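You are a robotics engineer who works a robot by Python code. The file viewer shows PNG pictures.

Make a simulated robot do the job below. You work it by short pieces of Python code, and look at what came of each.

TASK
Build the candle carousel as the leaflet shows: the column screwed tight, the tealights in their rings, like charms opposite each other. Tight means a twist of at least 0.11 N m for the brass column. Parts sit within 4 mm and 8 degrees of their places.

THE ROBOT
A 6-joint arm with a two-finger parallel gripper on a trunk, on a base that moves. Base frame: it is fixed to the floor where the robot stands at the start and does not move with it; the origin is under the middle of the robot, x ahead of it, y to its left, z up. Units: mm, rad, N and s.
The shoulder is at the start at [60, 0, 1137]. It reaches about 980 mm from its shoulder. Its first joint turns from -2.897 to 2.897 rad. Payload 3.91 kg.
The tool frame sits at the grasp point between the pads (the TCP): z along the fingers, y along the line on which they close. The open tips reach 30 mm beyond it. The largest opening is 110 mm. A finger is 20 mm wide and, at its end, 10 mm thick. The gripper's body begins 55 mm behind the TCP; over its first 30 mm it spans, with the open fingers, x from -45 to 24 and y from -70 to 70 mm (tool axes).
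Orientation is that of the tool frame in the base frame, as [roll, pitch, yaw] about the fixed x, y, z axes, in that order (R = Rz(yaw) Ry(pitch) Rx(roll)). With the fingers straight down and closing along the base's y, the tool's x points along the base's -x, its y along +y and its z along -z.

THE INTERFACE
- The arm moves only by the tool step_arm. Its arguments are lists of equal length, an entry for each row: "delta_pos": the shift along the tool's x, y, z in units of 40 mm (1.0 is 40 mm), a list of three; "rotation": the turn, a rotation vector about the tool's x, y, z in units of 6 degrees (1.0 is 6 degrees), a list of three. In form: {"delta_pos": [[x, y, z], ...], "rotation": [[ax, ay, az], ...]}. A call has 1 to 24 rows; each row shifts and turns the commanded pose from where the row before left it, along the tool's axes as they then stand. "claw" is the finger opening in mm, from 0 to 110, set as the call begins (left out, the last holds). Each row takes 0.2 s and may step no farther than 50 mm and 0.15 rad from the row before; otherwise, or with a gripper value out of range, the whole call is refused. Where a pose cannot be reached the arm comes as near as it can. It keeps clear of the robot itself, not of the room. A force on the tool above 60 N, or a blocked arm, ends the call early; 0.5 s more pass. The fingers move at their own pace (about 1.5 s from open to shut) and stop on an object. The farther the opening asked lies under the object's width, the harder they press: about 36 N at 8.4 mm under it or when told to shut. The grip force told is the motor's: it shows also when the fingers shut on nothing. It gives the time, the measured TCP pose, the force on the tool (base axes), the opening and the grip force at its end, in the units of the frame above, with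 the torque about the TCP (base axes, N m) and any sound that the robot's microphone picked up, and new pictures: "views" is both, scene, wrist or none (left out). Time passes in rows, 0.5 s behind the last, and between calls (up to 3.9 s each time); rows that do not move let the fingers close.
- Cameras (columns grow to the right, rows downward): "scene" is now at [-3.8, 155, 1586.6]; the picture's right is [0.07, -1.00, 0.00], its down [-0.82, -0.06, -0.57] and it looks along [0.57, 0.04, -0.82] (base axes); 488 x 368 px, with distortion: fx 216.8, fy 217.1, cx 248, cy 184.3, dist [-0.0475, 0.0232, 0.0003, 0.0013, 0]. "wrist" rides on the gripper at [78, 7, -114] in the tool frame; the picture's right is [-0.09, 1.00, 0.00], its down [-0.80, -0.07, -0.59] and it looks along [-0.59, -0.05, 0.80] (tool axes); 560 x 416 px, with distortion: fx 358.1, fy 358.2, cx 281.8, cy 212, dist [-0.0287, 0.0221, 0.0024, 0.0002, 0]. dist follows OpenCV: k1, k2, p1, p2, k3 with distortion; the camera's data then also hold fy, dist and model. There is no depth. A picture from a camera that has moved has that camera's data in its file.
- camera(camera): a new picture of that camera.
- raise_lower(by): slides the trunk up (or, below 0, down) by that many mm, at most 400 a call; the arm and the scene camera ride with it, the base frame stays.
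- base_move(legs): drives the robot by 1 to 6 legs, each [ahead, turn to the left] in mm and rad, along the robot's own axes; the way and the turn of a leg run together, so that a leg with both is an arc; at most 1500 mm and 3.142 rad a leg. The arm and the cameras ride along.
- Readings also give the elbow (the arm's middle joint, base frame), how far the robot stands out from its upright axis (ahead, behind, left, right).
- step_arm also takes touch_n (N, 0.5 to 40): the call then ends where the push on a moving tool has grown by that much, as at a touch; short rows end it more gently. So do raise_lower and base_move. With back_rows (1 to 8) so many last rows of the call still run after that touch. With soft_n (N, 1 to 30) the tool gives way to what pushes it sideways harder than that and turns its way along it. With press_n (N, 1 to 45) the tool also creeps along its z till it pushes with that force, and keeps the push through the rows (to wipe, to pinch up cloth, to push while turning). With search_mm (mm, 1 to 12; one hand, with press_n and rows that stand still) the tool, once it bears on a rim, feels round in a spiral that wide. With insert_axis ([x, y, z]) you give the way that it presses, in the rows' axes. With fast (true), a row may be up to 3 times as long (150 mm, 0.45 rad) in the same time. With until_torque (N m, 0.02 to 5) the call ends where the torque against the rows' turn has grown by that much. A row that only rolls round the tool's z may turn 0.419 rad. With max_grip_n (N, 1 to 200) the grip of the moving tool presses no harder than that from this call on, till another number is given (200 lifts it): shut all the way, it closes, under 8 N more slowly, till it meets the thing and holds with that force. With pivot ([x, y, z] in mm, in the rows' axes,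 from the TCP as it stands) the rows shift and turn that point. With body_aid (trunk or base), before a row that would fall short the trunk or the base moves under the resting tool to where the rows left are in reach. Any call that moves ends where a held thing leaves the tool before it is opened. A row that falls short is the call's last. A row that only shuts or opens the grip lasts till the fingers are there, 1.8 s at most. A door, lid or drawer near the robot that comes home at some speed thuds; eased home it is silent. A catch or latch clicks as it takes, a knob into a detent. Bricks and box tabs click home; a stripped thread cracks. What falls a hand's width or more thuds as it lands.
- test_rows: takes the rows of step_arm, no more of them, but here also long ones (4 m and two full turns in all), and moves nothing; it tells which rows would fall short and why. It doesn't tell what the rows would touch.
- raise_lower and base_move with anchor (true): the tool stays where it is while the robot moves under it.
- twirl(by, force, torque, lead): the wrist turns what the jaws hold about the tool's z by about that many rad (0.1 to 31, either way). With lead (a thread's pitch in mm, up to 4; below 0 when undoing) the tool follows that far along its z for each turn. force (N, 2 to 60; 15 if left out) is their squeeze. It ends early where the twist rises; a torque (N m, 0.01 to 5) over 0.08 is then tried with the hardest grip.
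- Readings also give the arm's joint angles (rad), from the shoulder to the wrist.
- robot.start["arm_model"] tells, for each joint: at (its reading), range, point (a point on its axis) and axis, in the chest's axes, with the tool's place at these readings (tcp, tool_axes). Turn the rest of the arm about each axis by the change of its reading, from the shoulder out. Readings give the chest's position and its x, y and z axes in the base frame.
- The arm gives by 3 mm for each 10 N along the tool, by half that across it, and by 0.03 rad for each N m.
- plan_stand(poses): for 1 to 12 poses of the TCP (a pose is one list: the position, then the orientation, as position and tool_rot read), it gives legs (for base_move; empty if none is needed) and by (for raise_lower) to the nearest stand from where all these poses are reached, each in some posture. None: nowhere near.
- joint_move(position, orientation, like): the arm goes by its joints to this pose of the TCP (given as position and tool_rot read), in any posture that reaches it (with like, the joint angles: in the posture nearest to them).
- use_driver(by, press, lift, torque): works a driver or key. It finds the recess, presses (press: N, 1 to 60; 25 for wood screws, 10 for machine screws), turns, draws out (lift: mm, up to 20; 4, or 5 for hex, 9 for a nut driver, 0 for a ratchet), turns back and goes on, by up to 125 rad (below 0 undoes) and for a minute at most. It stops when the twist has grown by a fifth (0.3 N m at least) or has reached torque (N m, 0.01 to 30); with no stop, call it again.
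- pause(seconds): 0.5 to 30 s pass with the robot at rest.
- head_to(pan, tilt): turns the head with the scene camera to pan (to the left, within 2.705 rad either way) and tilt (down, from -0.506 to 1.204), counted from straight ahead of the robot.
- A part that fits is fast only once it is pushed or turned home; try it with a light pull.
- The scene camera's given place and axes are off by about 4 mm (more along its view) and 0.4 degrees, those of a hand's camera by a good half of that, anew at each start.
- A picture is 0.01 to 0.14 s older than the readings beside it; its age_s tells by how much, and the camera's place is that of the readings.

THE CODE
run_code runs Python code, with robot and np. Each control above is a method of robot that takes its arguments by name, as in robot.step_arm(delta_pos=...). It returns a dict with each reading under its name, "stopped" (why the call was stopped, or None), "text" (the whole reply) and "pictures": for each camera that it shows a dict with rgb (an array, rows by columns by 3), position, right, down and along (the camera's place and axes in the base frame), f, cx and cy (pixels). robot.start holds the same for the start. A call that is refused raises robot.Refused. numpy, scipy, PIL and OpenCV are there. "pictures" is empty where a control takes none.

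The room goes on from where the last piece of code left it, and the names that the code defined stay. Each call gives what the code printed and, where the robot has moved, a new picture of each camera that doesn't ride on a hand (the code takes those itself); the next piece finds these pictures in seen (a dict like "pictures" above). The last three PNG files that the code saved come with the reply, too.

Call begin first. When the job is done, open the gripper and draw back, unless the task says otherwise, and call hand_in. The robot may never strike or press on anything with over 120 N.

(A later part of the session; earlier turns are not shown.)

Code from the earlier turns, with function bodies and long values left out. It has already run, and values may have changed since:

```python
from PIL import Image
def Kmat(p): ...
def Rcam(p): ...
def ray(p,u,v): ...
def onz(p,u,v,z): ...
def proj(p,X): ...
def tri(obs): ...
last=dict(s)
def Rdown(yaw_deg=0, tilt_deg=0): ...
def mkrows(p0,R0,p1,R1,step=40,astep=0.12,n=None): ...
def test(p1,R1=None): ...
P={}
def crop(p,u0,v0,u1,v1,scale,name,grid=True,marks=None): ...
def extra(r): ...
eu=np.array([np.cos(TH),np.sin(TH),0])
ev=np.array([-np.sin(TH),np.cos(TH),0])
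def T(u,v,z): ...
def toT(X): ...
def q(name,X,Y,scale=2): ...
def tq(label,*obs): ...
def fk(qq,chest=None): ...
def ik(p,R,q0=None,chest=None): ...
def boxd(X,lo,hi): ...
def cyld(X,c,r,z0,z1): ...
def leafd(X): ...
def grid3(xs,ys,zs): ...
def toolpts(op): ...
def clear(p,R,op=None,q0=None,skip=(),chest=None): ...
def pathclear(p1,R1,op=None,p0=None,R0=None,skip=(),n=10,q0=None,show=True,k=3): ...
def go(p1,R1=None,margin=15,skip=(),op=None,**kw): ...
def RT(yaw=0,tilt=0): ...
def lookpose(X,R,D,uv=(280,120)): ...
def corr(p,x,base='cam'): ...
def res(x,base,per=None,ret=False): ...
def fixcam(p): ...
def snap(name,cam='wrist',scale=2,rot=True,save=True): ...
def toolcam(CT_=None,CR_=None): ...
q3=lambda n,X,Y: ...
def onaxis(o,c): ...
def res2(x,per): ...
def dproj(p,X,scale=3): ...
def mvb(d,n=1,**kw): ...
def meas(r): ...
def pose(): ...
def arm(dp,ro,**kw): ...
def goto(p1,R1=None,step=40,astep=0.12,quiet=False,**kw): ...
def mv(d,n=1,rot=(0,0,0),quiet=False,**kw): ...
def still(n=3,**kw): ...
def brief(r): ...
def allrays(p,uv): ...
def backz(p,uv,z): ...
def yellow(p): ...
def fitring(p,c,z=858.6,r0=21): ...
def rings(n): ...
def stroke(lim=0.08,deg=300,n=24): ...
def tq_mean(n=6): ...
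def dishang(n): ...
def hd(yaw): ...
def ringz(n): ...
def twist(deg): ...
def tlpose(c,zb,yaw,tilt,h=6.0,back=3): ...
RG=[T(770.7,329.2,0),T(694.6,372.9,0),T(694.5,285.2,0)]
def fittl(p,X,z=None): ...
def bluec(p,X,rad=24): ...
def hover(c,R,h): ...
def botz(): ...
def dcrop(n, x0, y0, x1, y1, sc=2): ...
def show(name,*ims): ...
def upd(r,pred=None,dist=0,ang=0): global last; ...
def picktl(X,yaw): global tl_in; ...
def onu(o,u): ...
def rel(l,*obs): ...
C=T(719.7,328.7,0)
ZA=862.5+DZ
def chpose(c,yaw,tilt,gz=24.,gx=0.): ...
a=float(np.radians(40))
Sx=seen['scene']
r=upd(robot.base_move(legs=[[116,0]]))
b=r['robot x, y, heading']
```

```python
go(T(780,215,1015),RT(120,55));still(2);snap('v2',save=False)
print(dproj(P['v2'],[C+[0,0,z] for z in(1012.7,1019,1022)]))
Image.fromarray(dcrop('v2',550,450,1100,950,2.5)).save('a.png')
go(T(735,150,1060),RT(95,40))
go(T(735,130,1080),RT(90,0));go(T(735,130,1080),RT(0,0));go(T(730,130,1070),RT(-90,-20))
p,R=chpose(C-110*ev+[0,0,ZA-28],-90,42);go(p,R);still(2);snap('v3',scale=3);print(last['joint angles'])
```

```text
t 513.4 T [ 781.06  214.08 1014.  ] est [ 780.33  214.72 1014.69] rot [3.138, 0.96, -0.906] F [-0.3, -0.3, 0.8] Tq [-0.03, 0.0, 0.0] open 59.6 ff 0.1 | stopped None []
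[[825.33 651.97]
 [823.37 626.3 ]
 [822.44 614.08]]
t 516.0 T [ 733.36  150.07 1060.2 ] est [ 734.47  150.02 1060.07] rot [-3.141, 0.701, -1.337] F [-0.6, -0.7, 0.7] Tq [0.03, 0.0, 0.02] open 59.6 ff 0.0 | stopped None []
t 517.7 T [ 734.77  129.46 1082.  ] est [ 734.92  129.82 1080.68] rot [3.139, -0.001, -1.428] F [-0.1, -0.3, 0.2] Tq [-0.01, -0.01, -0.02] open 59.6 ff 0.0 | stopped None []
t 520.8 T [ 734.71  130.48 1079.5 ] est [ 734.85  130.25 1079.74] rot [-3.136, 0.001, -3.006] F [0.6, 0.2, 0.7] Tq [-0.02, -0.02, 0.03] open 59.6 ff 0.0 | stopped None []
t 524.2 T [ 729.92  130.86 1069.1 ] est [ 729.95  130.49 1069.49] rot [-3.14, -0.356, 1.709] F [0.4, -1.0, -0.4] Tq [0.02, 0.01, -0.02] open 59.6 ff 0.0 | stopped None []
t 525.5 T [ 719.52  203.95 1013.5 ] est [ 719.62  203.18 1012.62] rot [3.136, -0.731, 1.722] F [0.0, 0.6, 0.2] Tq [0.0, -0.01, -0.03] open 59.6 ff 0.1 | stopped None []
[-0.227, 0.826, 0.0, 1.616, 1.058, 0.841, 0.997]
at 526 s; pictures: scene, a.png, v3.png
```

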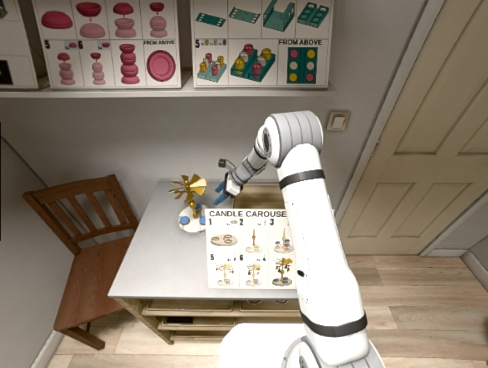

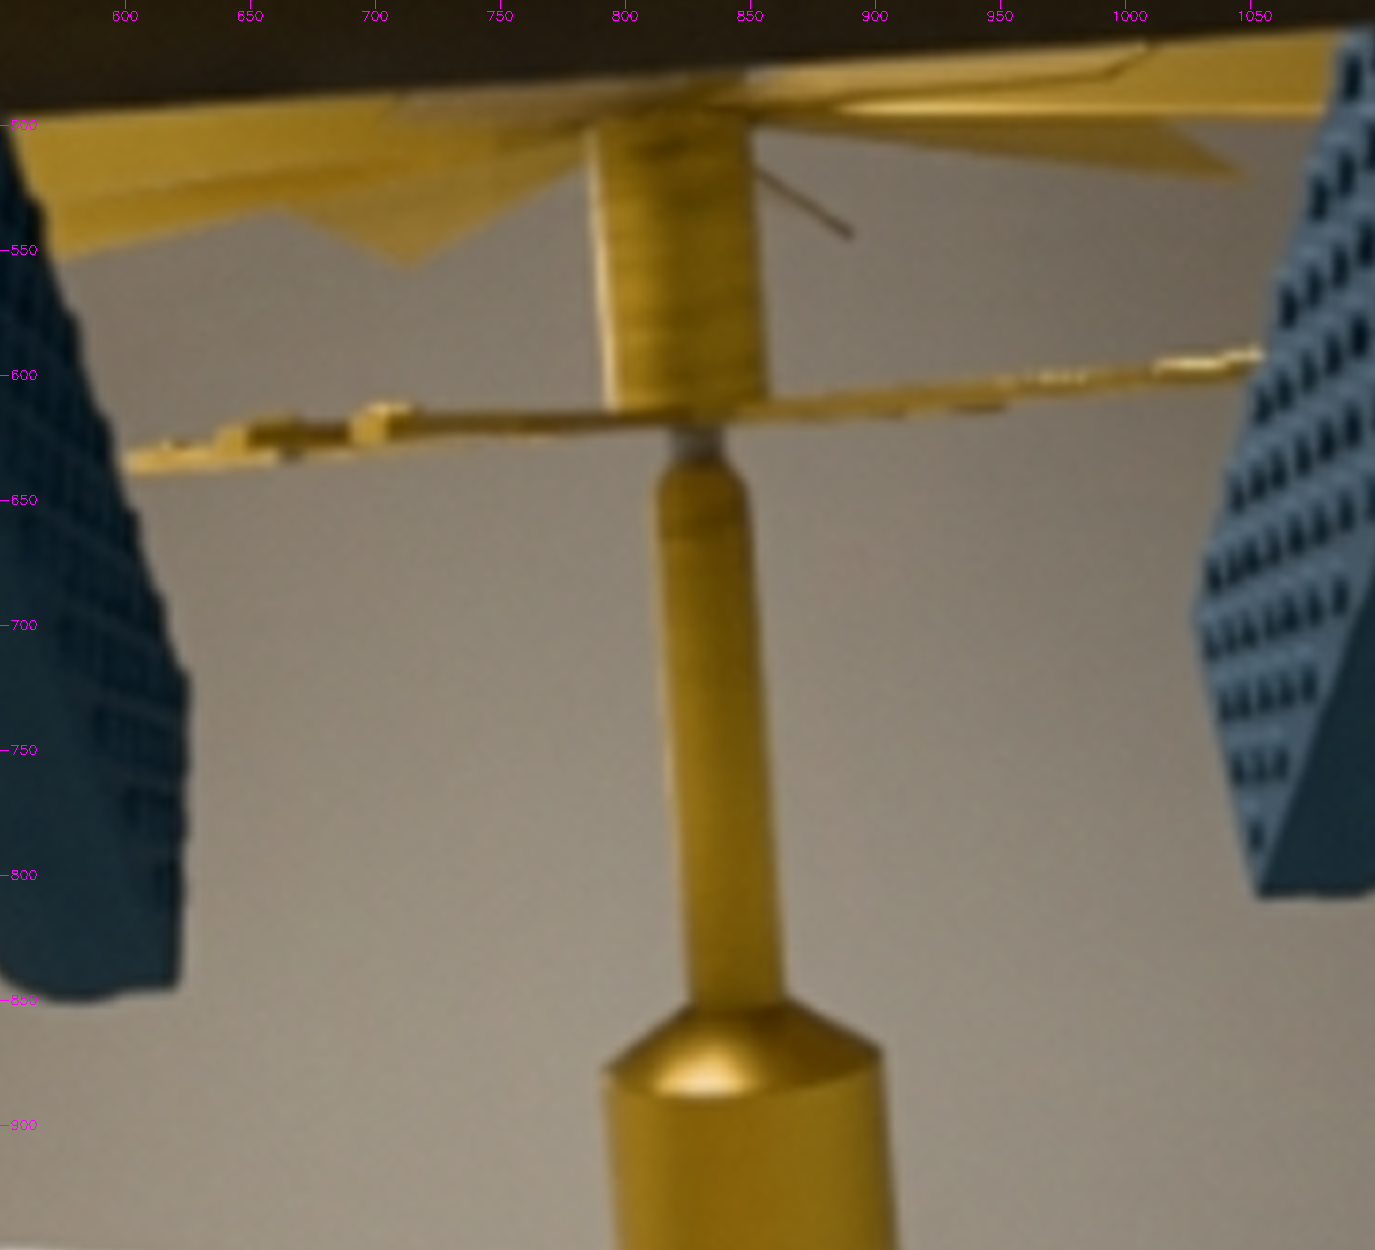

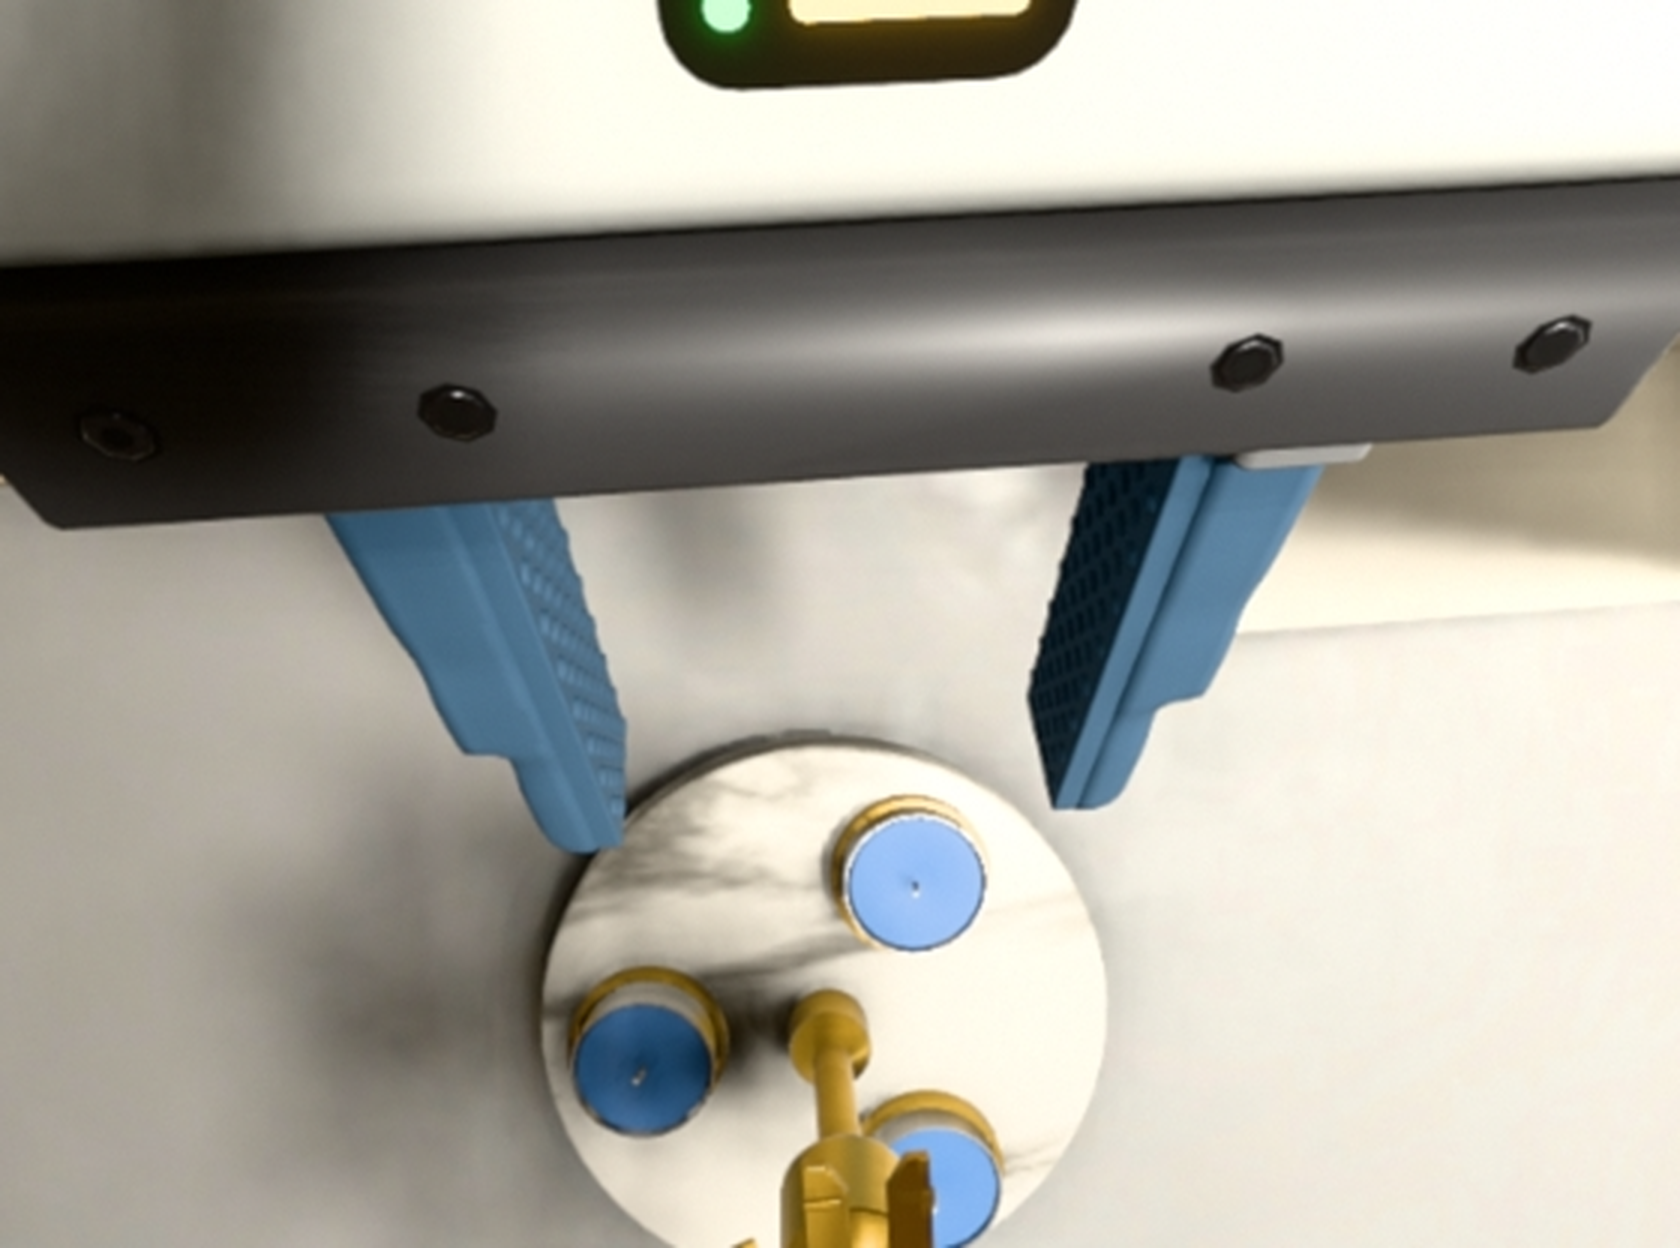

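```python
ZA=1022.6
p,R=chpose(C-76*ev+[0,0,ZA-28],-90,42);go(p,R,step=12);still(2);snap('v4',scale=3)
```

```text
t 527.1 T [ 717.82  236.72 1013.5 ] est [ 719.11  236.67 1012.77] rot [3.14, -0.731, 1.716] F [-0.1, 0.4, 0.3] Tq [0.04, 0.02, -0.01] open 59.6 ff 0.0 | stopped None []
at 528 s; pictures: scene, v4.png
```

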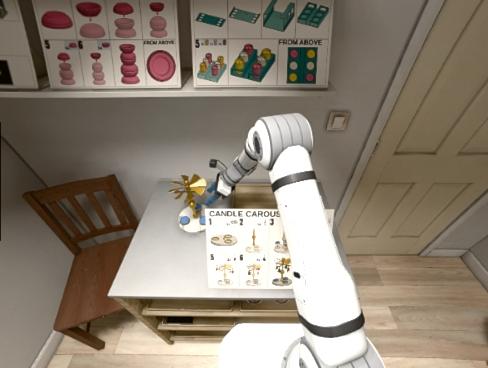

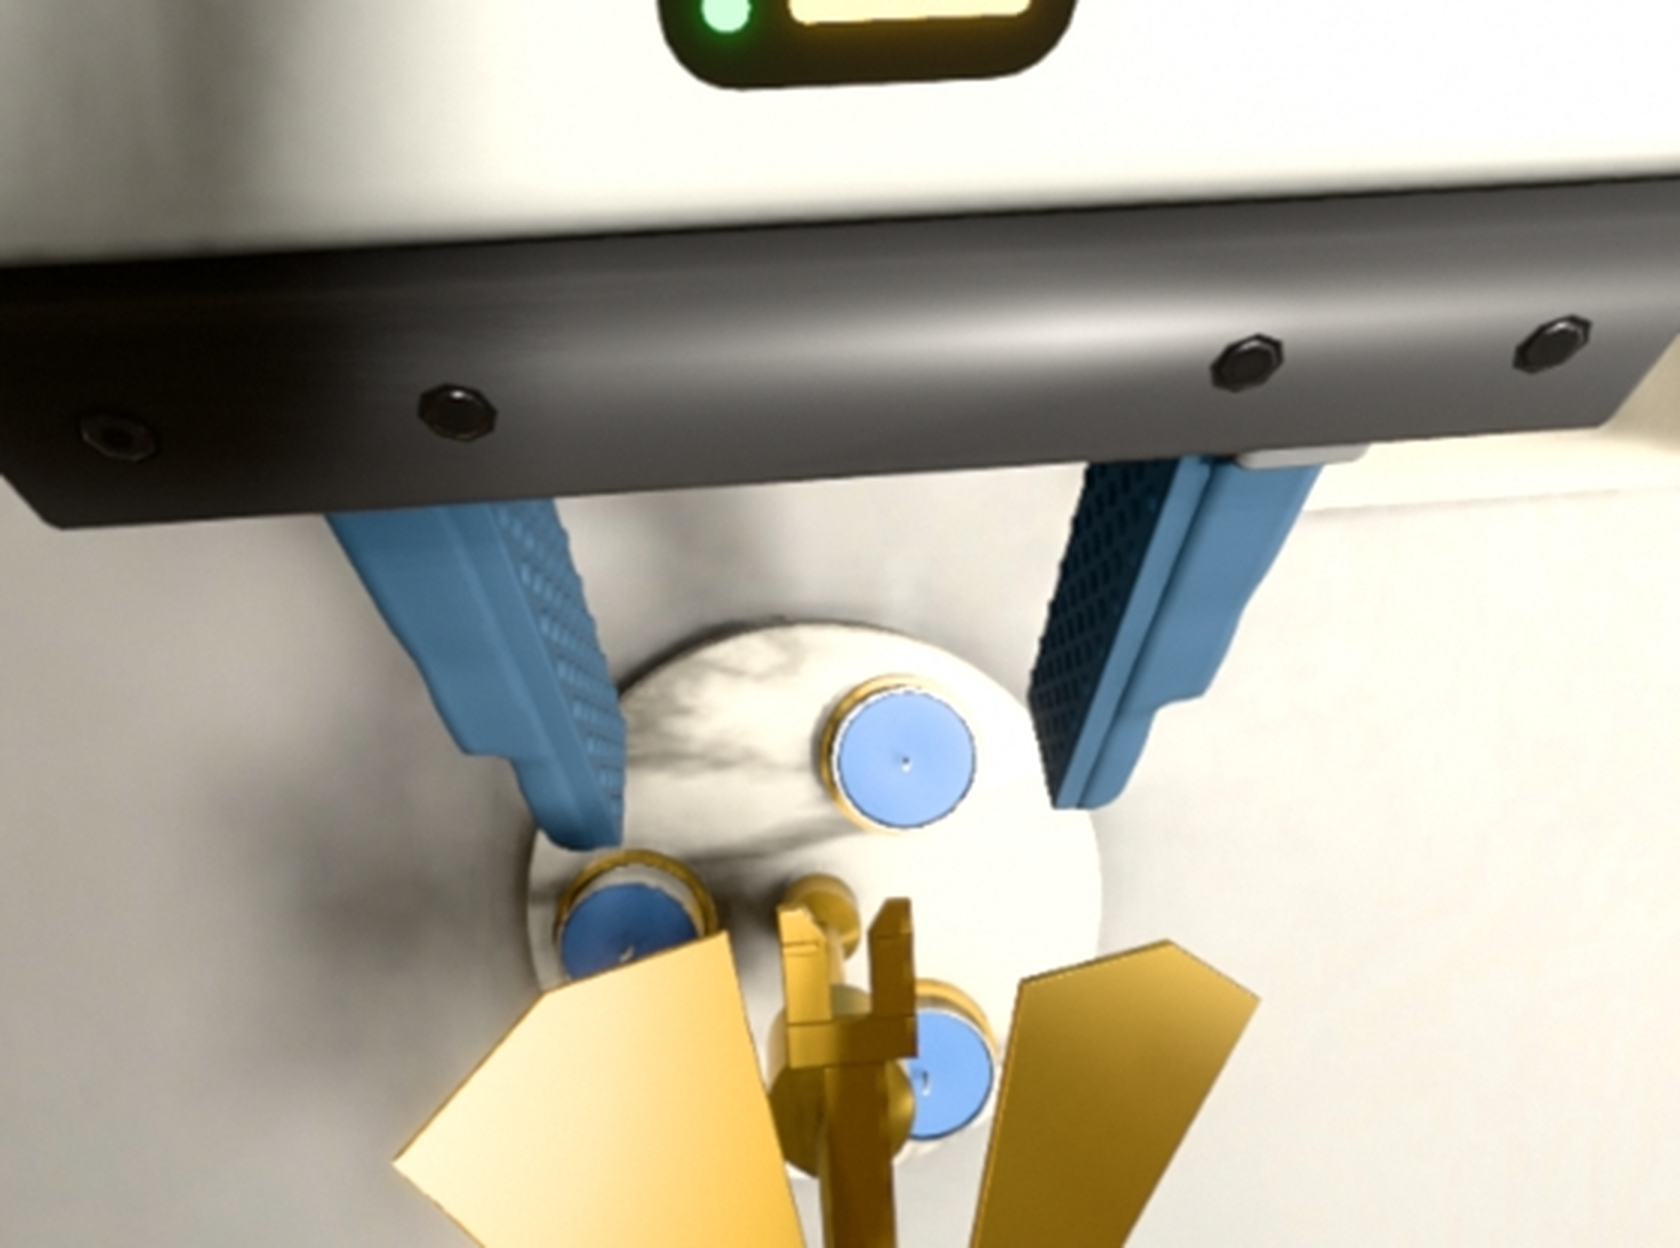

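```python
for lab,xy in[('slot end',(852,1017)),('tipL',(792,906)),('tipR',(900,898)),('lipL',(801,945)),('root',(855,1061))]: print(lab,toT(onz(*q3('v4',*xy),ZA)-C))
tq('tipR',q3('v4',900,898),q3('v3',917,1152))
print([toT(fittl(P['v3'],[c[0],c[1],872])[0]) for c in (RG[0],RG[2])])
go(T(725,150,1020),RT(-90,-42));go(T(730,60,1000),RT(-45,-42),claw=50)
c=T(685,-38,885.5);p,R=chpose(c,0,42)
go(p+[0,0,75]+10*eu,R);still(2);snap('w1',scale=3);print(last['joint angles'])
```

```text
slot end [   0.62  -49.06 1022.6 ]
tipL [   6.79  -63.51 1022.6 ]
tipR [  -6.05  -63.33 1022.6 ]
lipL [   6.07  -58.62 1022.6 ]
root [   0.62  -43.44 1022.6 ]
tipR [ 713.34  267.05 1018.2 ] [0.13 0.13]
[array([770.81, 330.63, 872.  ]), array([694.97, 286.24, 872.  ])]
t 528.6 T [ 724.49  149.51 1021.4 ] est [ 724.85  149.86 1020.4 ] rot [3.137, -0.733, 1.717] F [0.9, 0.7, -0.8] Tq [-0.01, 0.02, 0.0] open 59.6 ff 0.1 | stopped None []
t 530.4 T [ 729.9    59.75 1000.  ] est [ 729.96   59.91 1000.  ] rot [3.139, -0.736, 2.497] F [-0.2, 0.8, 0.6] Tq [0.0, 0.0, 0.03] open 49.6 ff 0.0 | stopped None []
t 532.2 T [711.17 -39.2  978.  ] est [711.1  -38.47 978.2 ] rot [-3.138, -0.732, -3.003] F [0.4, 0.1, -0.7] Tq [0.0, -0.01, 0.0] open 49.6 ff 0.0 | stopped None []
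[-0.04, 1.134, 0.0, 1.059, 0.026, 1.681, 0.037]
at 533 s; pictures: scene, w1.png
```

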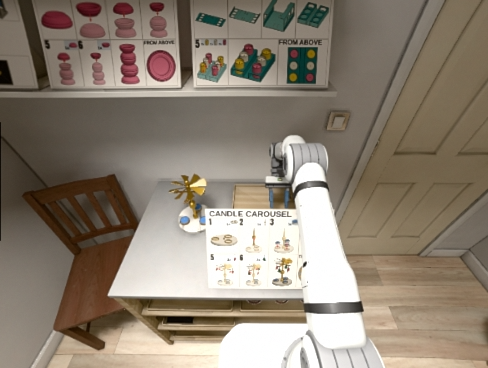

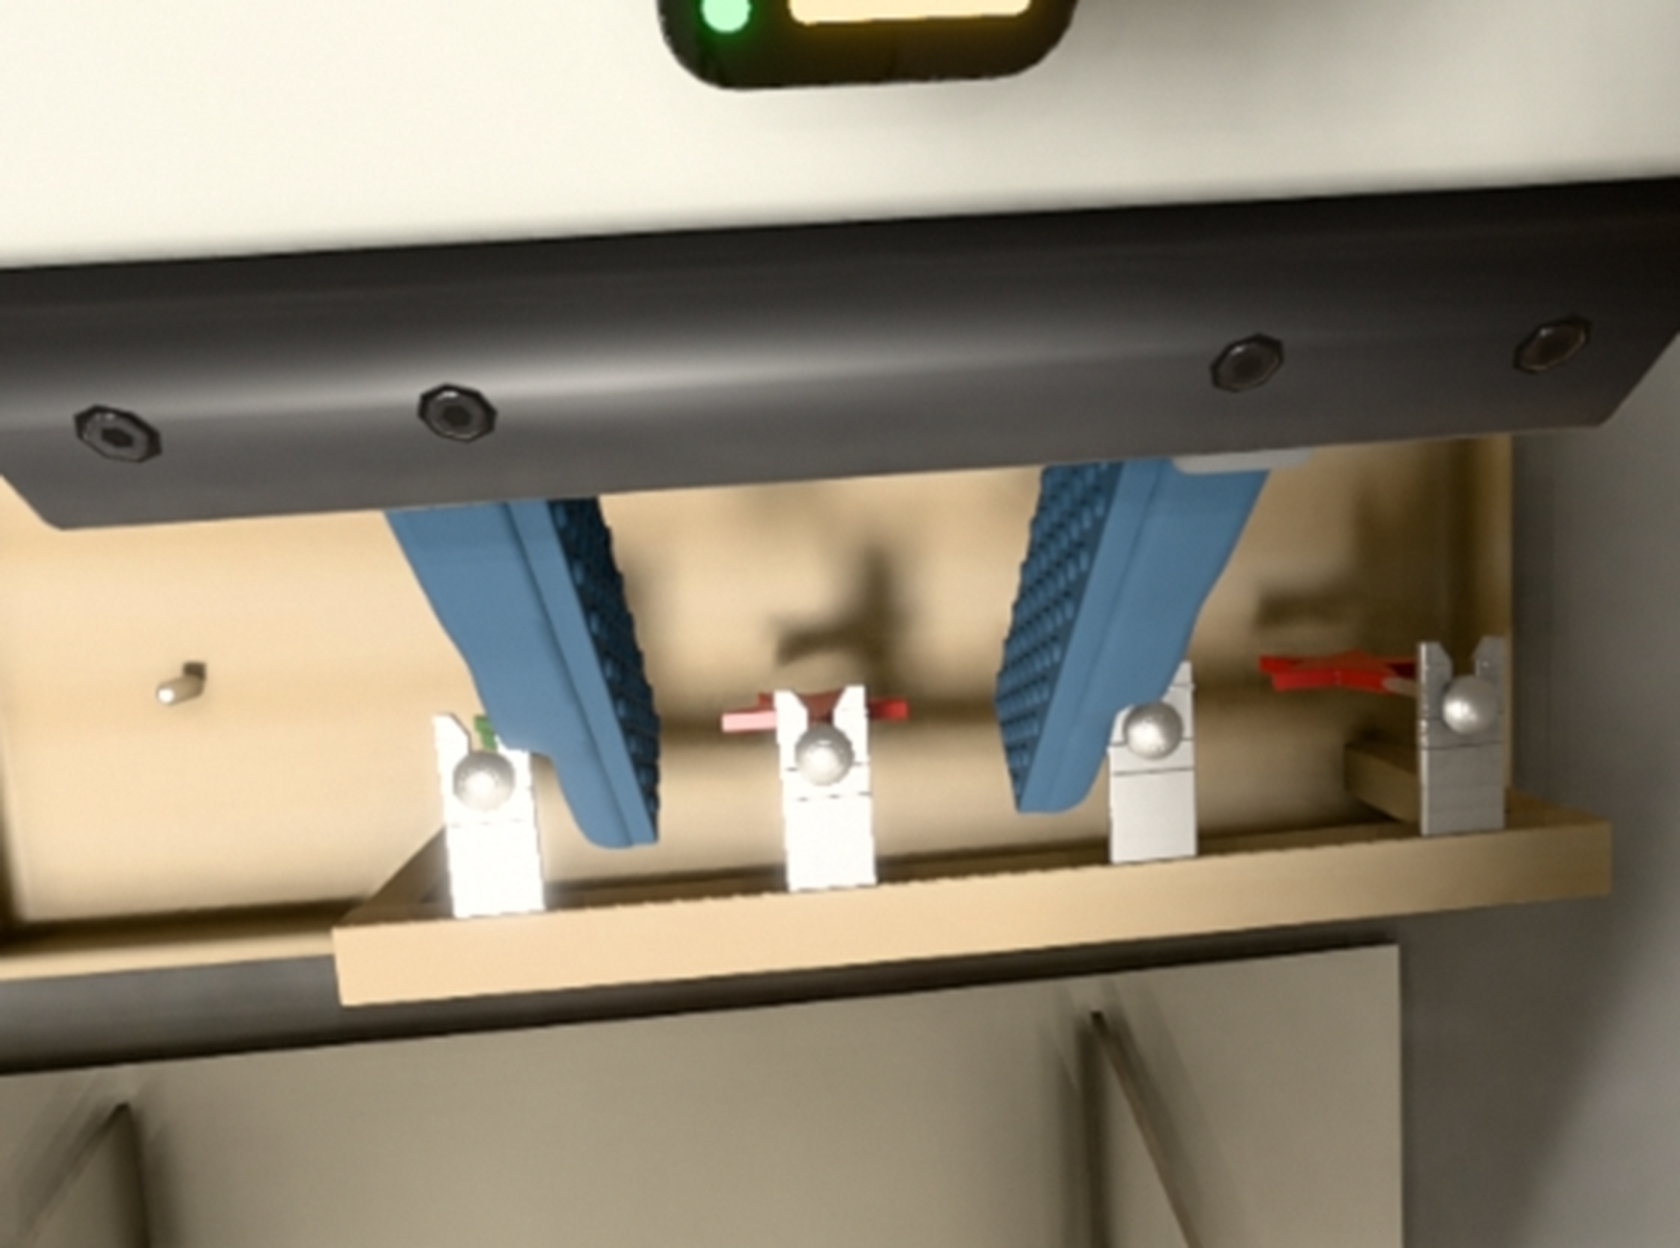

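```python
def zpt(n,xy,z): return onz(*q3(n,*xy),z)
a,b=zpt('w1',(722,721),885.5),zpt('w1',(906,708),885.5);bd=zpt('w1',(824,756),921.5);print(toT(a),toT(b),toT((a+b)/2),toT(bd))
c=(a+b)/2;GZ,GX=23.,2.
p,R=chpose(c,0,42,GZ,GX)
print(clear(p,R,op=50,skip=('rack',))[0][:3])
go(p+[0,0,40]+10*eu,R,skip=('rack',),step=12)
go(p+[0,0,14]+10*eu,R,skip=('rack',),step=8);still(2);snap('w2',scale=3)
```

```text
[685.3 -18.8 885.5] [684.93 -58.09 885.5 ] [685.12 -38.45 885.5 ] [684.52 -38.53 921.5 ]
[(29.3, 'fing', 'table'), (50.2, 'elbow', 'leaflet'), (60.0, 'body', 'rotor')]
t 533.8 T [712.37 -38.56 942.  ] est [712.11 -38.48 941.48] rot [-3.135, -0.734, -3.004] F [0.8, 0.1, -0.1] Tq [-0.02, 0.01, -0.01] open 49.6 ff 0.0 | stopped None []
t 535.1 T [710.21 -37.44 915.2 ] est [711.53 -38.19 915.24] rot [-3.135, -0.734, -3.004] F [-0.1, 0.8, 0.3] Tq [0.02, 0.01, 0.01] open 49.6 ff 0.0 | stopped None []
at 536 s; pictures: scene, w2.png
```

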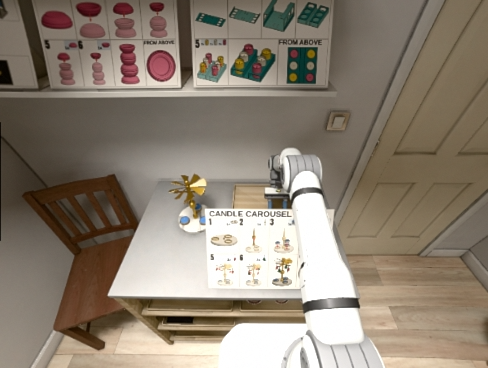

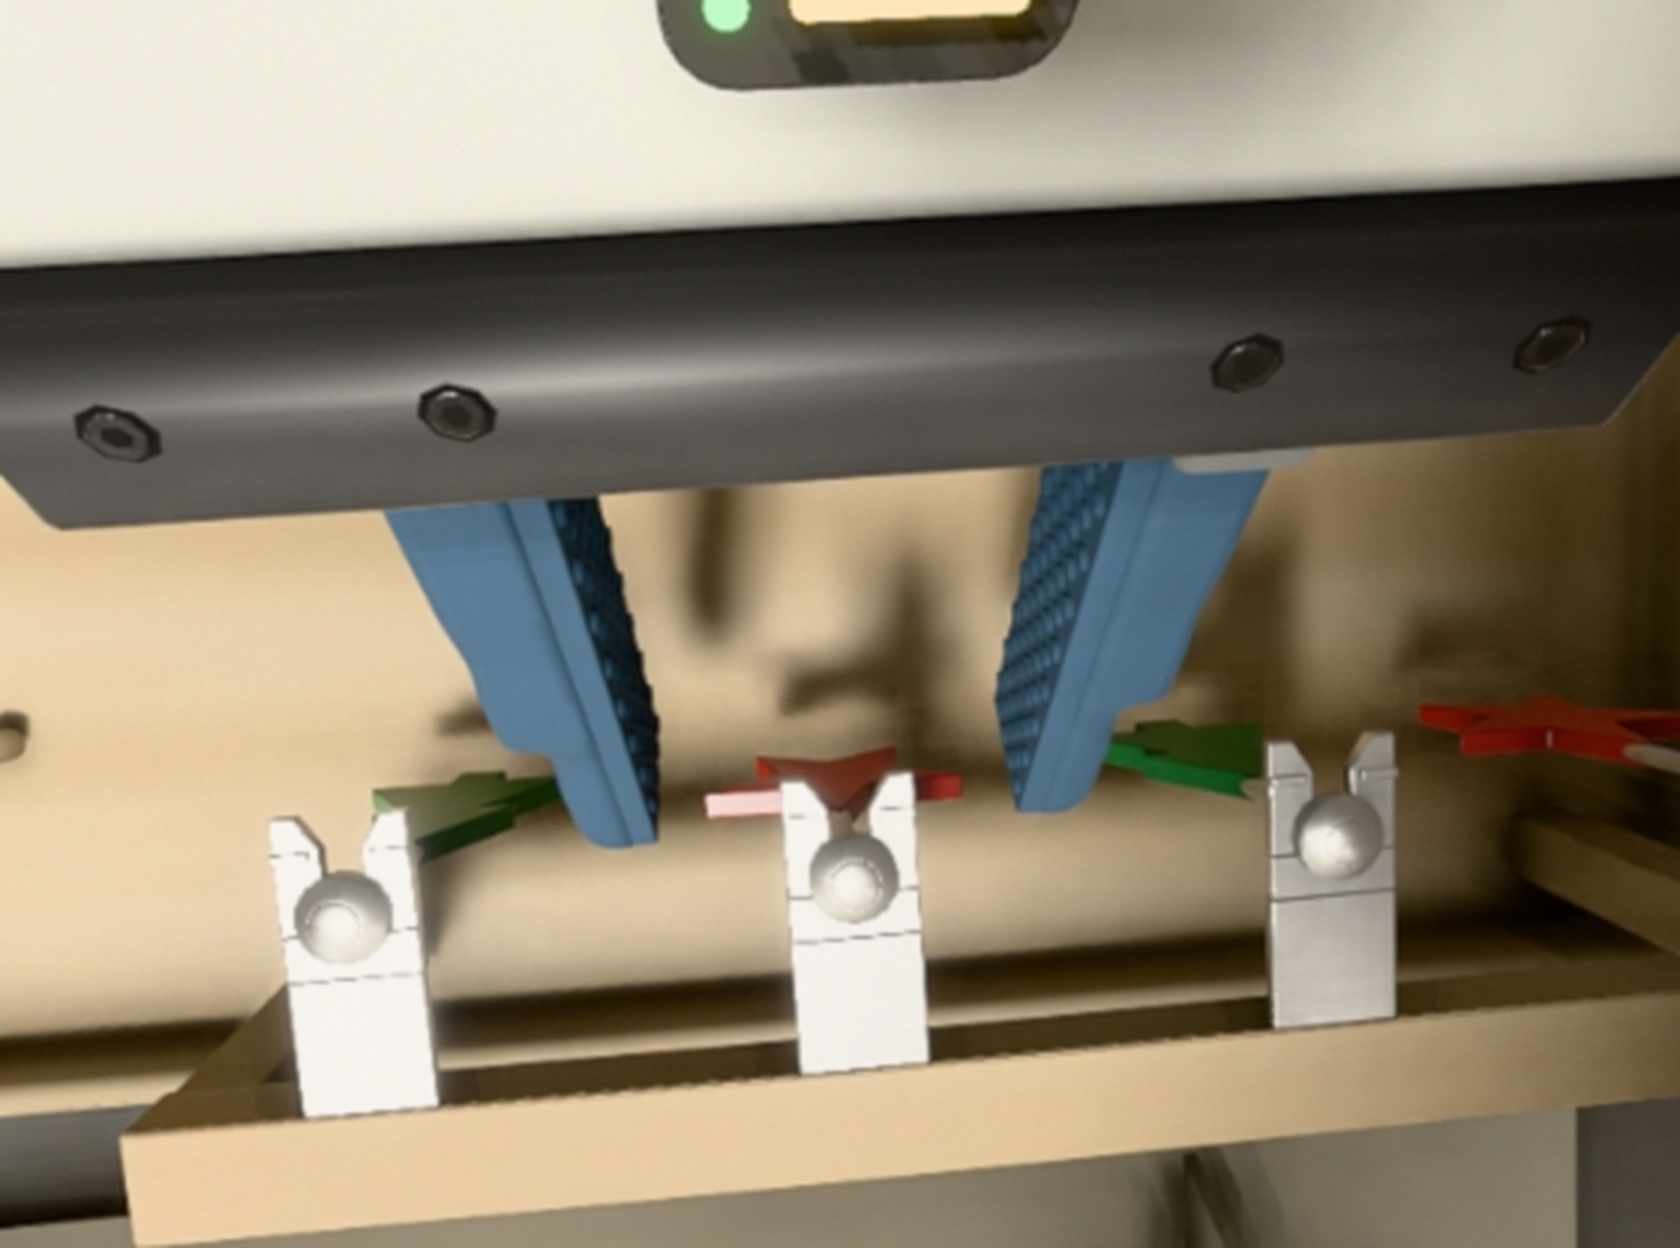

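```python
a,b=zpt('w2',(706,806),885.5),zpt('w2',(961,786),885.5);bd=zpt('w2',(854,879),921.5);print(toT(a),toT(b),toT((a+b)/2),toT(bd))
c=(a+b)/2;p,R=chpose(c,0,42,GZ,GX)
go(p,R,skip=('rack',),step=4);still(2);snap('w3',scale=3)
print(dproj(toolcam(),[(GX,y,GZ) for y in(19.6,0,-19.6)]))
```

```text
[684.78 -18.42 885.5 ] [684.54 -58.06 885.5 ] [684.66 -38.24 885.5 ] [684.16 -38.31 921.5 ]
t 537.1 T [702.84 -38.11 900.9 ] est [701.81 -38.21 901.18] rot [3.14, -0.735, -2.995] F [0.3, 0.0, 0.4] Tq [-0.02, -0.01, 0.01] open 49.6 ff 0.1 | stopped None []
[[695.02 766.48]
 [834.43 755.2 ]
 [971.95 743.86]]
at 538 s; pictures: scene, w3.png
```

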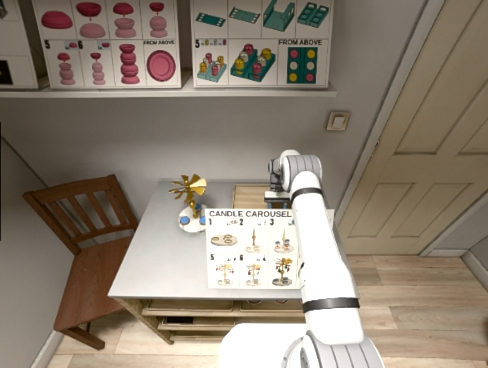

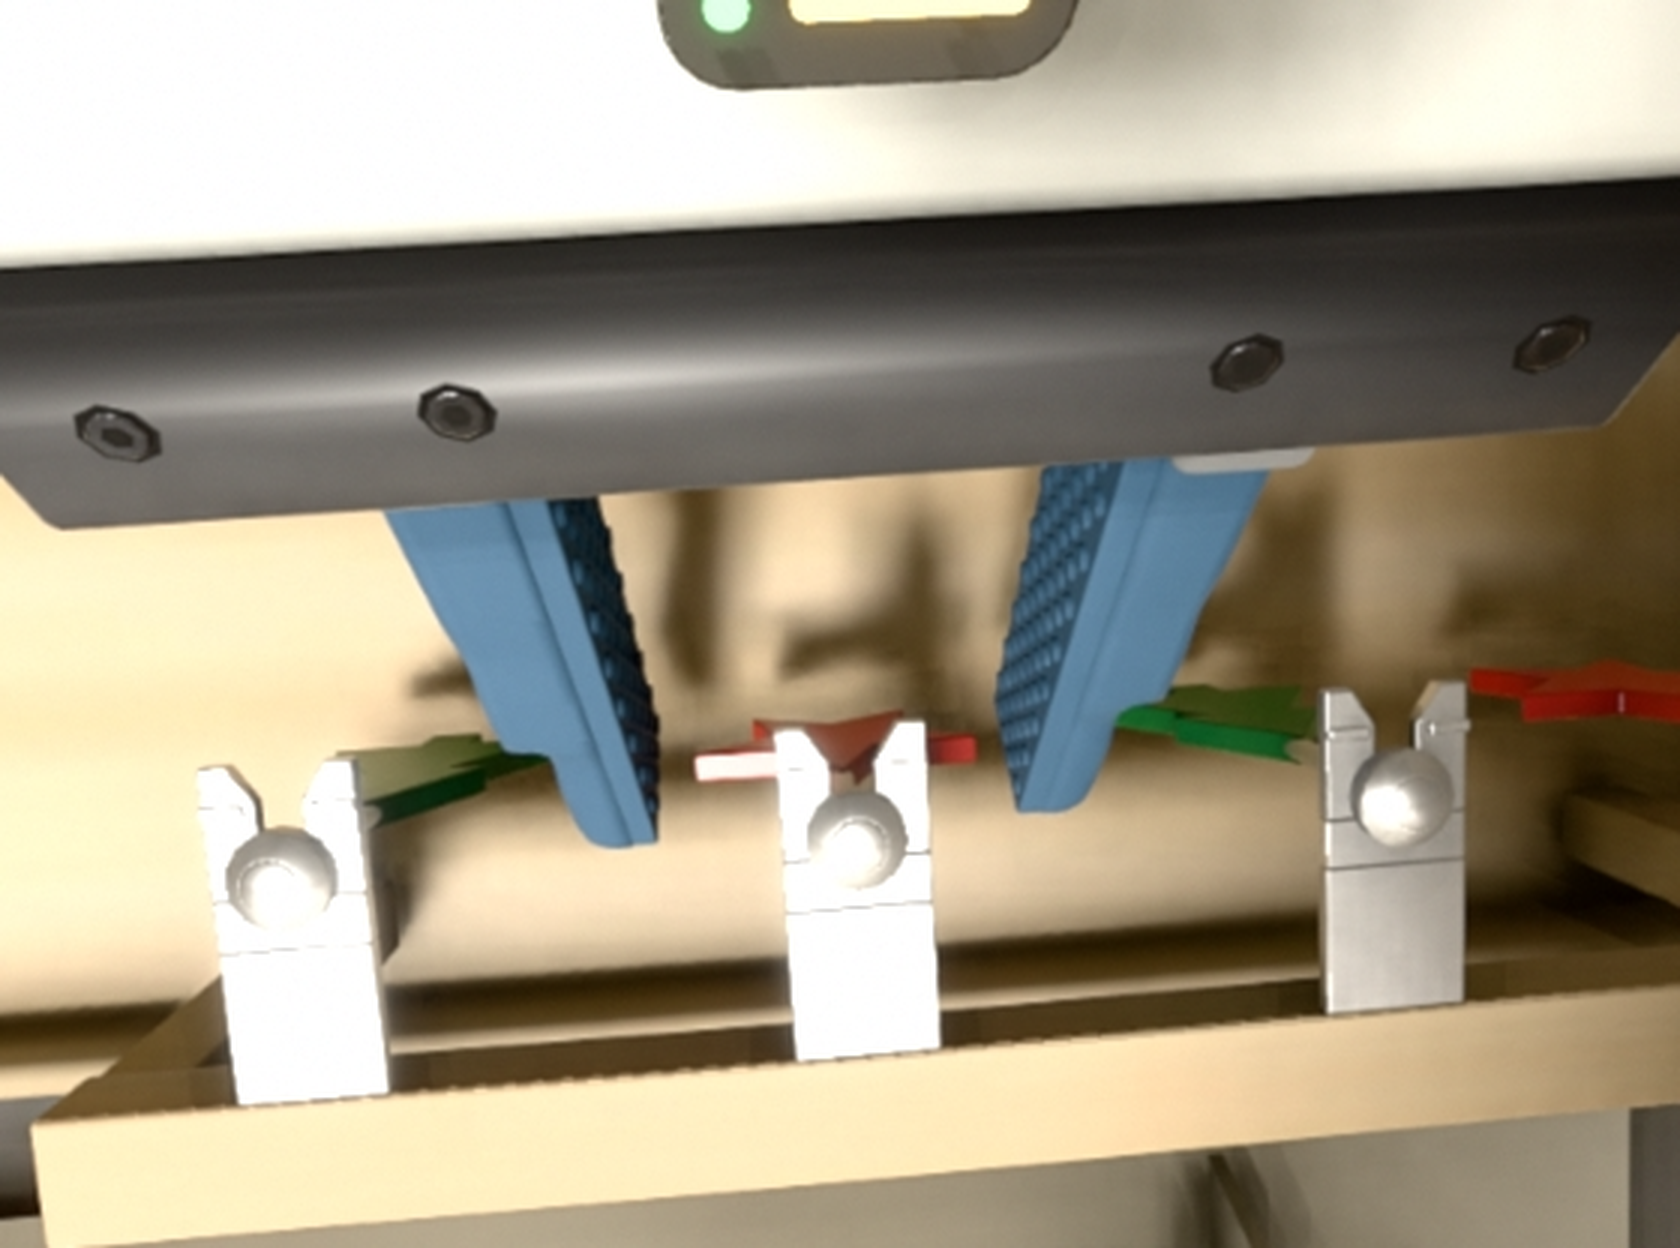

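```python
still(10,claw=0,max_grip_n=5);brief(last);snap('w4',save=False);gpose=pose()
mvb((0,0,4.5),3);still(2);brief(last);snap('w5',save=False)
show('a',dcrop('w4',620,620,1060,1000,1.8),dcrop('w5',620,620,1060,1000,1.8))
```

```text
t 540.8 T [702.64 -38.08 901.1 ] est [701.81 -38.21 901.18] rot [3.141, -0.738, -2.996] F [-0.2, 0.9, 0.7] Tq [-0.01, 0.02, 0.01] open 39.2 ff 5.5 | stopped None ['mean force: [-0.02, -0.03, 0.69]']
t 541.9 T [702.18 -36.4  905.5 ] est [701.88 -37.85 905.64] rot [3.139, -0.735, -2.997] F [0.5, 0.5, -0.7] Tq [-0.01, -0.04, -0.01] open 39.2 ff 5.6 | stopped None []
t 542.3 T [702.18 -36.4  905.3 ] est [701.88 -37.85 905.64] rot [3.139, -0.737, -2.996] F [-0.4, -0.1, -1.0] Tq [0.0, 0.0, -0.02] open 39.2 ff 6.0 | stopped None ['mean force: [0.25, -0.02, -0.26]']
at 542 s; pictures: scene, a.png
```

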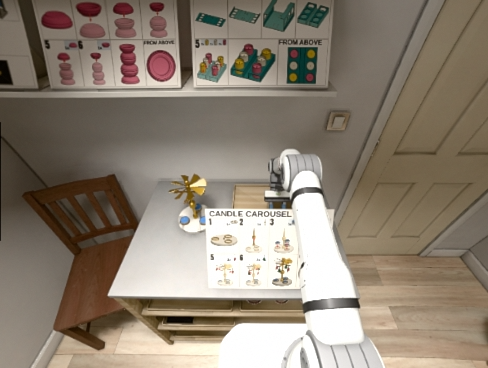

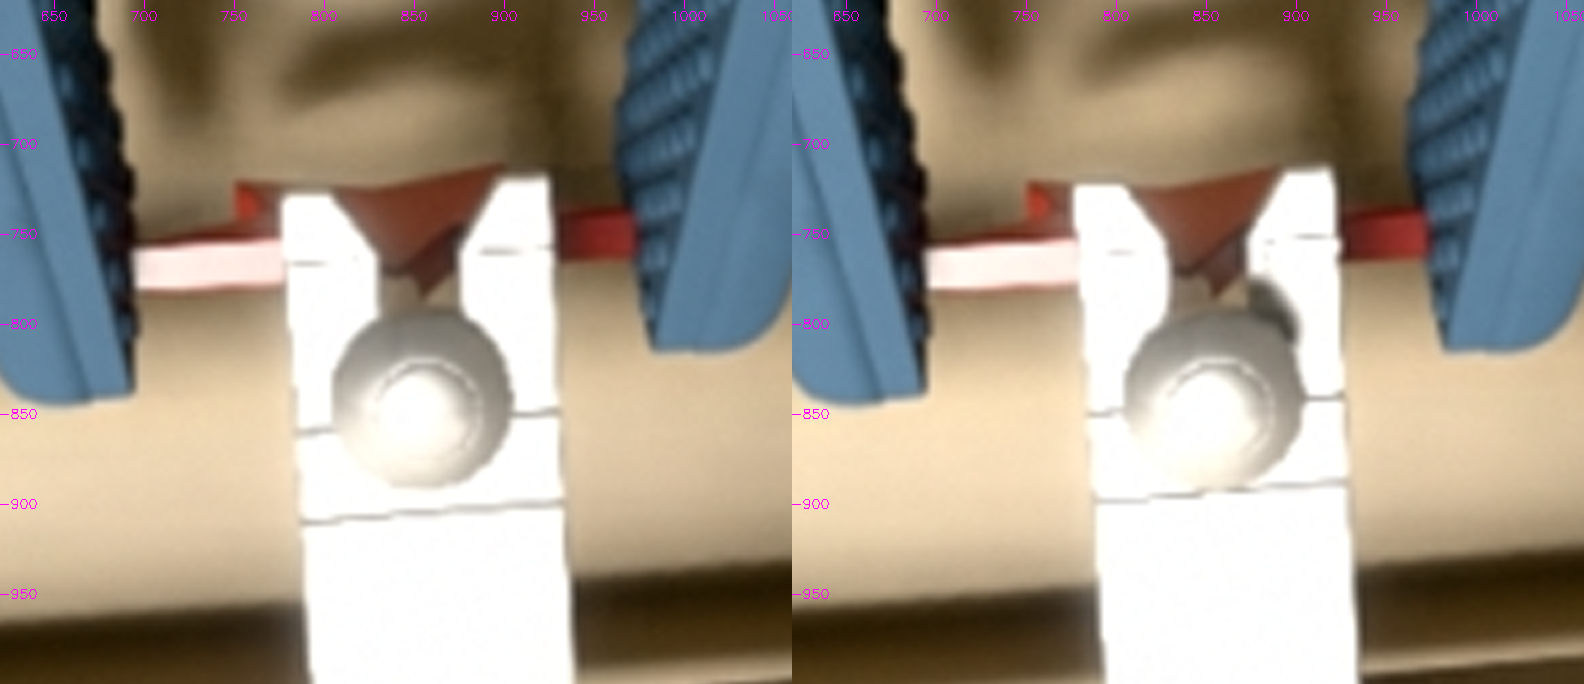

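```python
bead_in=gpose[1].T@(np.array([*zpt('w4',(855,841),921.5)])-gpose[0]);print('bead in tool',bead_in)
mvb(20*eu,8);still(2);snap('w6',save=False)
p,R=pose();go(p+[0,0,75],R,skip=('rack',),step=15)
go(T(725,60,1010),RT(-45,-42),step=20,astep=0.08)
FK=918.5  # rack fork top; bead centre is 3 mm over it
def beadpose(X,yaw,tilt=42):
    R=RT(yaw,-tilt);return np.array(X)-R@bead_in,R
p,R=beadpose(C-130*ev+[0,0,ZA+3+4.5],-90);go(p,R,step=20,astep=0.08)
p,R=beadpose(C-76*ev+0.6*eu+[0,0,ZA+3+4.5],-90);go(p,R,step=10);still(2);snap('w7',scale=3)
show('a',dcrop('w5',620,620,1060,1100,1.8),dcrop('w6',620,620,1060,1100,1.8))
```

```text
bead in tool [26.88  0.07 -3.14]
t 544.2 T [722.95 -37.34 905.3 ] est [722.09 -37.75 905.58] rot [3.139, -0.737, -2.996] F [0.4, -0.2, -1.0] Tq [0.02, -0.03, 0.0] open 39.2 ff 5.9 | stopped None []
t 546.1 T [721.68 -37.06 980.6 ] est [722.   -37.61 980.58] rot [3.139, -0.736, -2.998] F [-0.5, -0.7, -0.8] Tq [-0.04, 0.02, -0.01] open 39.2 ff 6.3 | stopped None []
t 548.6 T [ 724.26   59.85 1010.6 ] est [ 724.75   59.95 1010.2 ] rot [3.136, -0.733, 2.502] F [0.2, 0.6, -0.2] Tq [0.03, -0.01, 0.03] open 39.2 ff 5.8 | stopped None []
t 551.1 T [ 720.29  180.31 1010.2 ] est [ 719.89  180.62 1009.95] rot [-3.141, -0.737, 1.717] F [-0.8, 0.4, 0.9] Tq [0.03, 0.01, 0.01] open 39.2 ff 5.3 | stopped None []
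t 552.6 T [ 721.27  232.59 1009.5 ] est [ 720.56  234.13 1009.7 ] rot [-3.138, -0.735, 1.708] F [-0.5, 0.2, -0.6] Tq [-0.01, 0.04, 0.0] open 39.2 ff 5.5 | stopped None []
at 553 s; pictures: scene, w7.png, a.png
```

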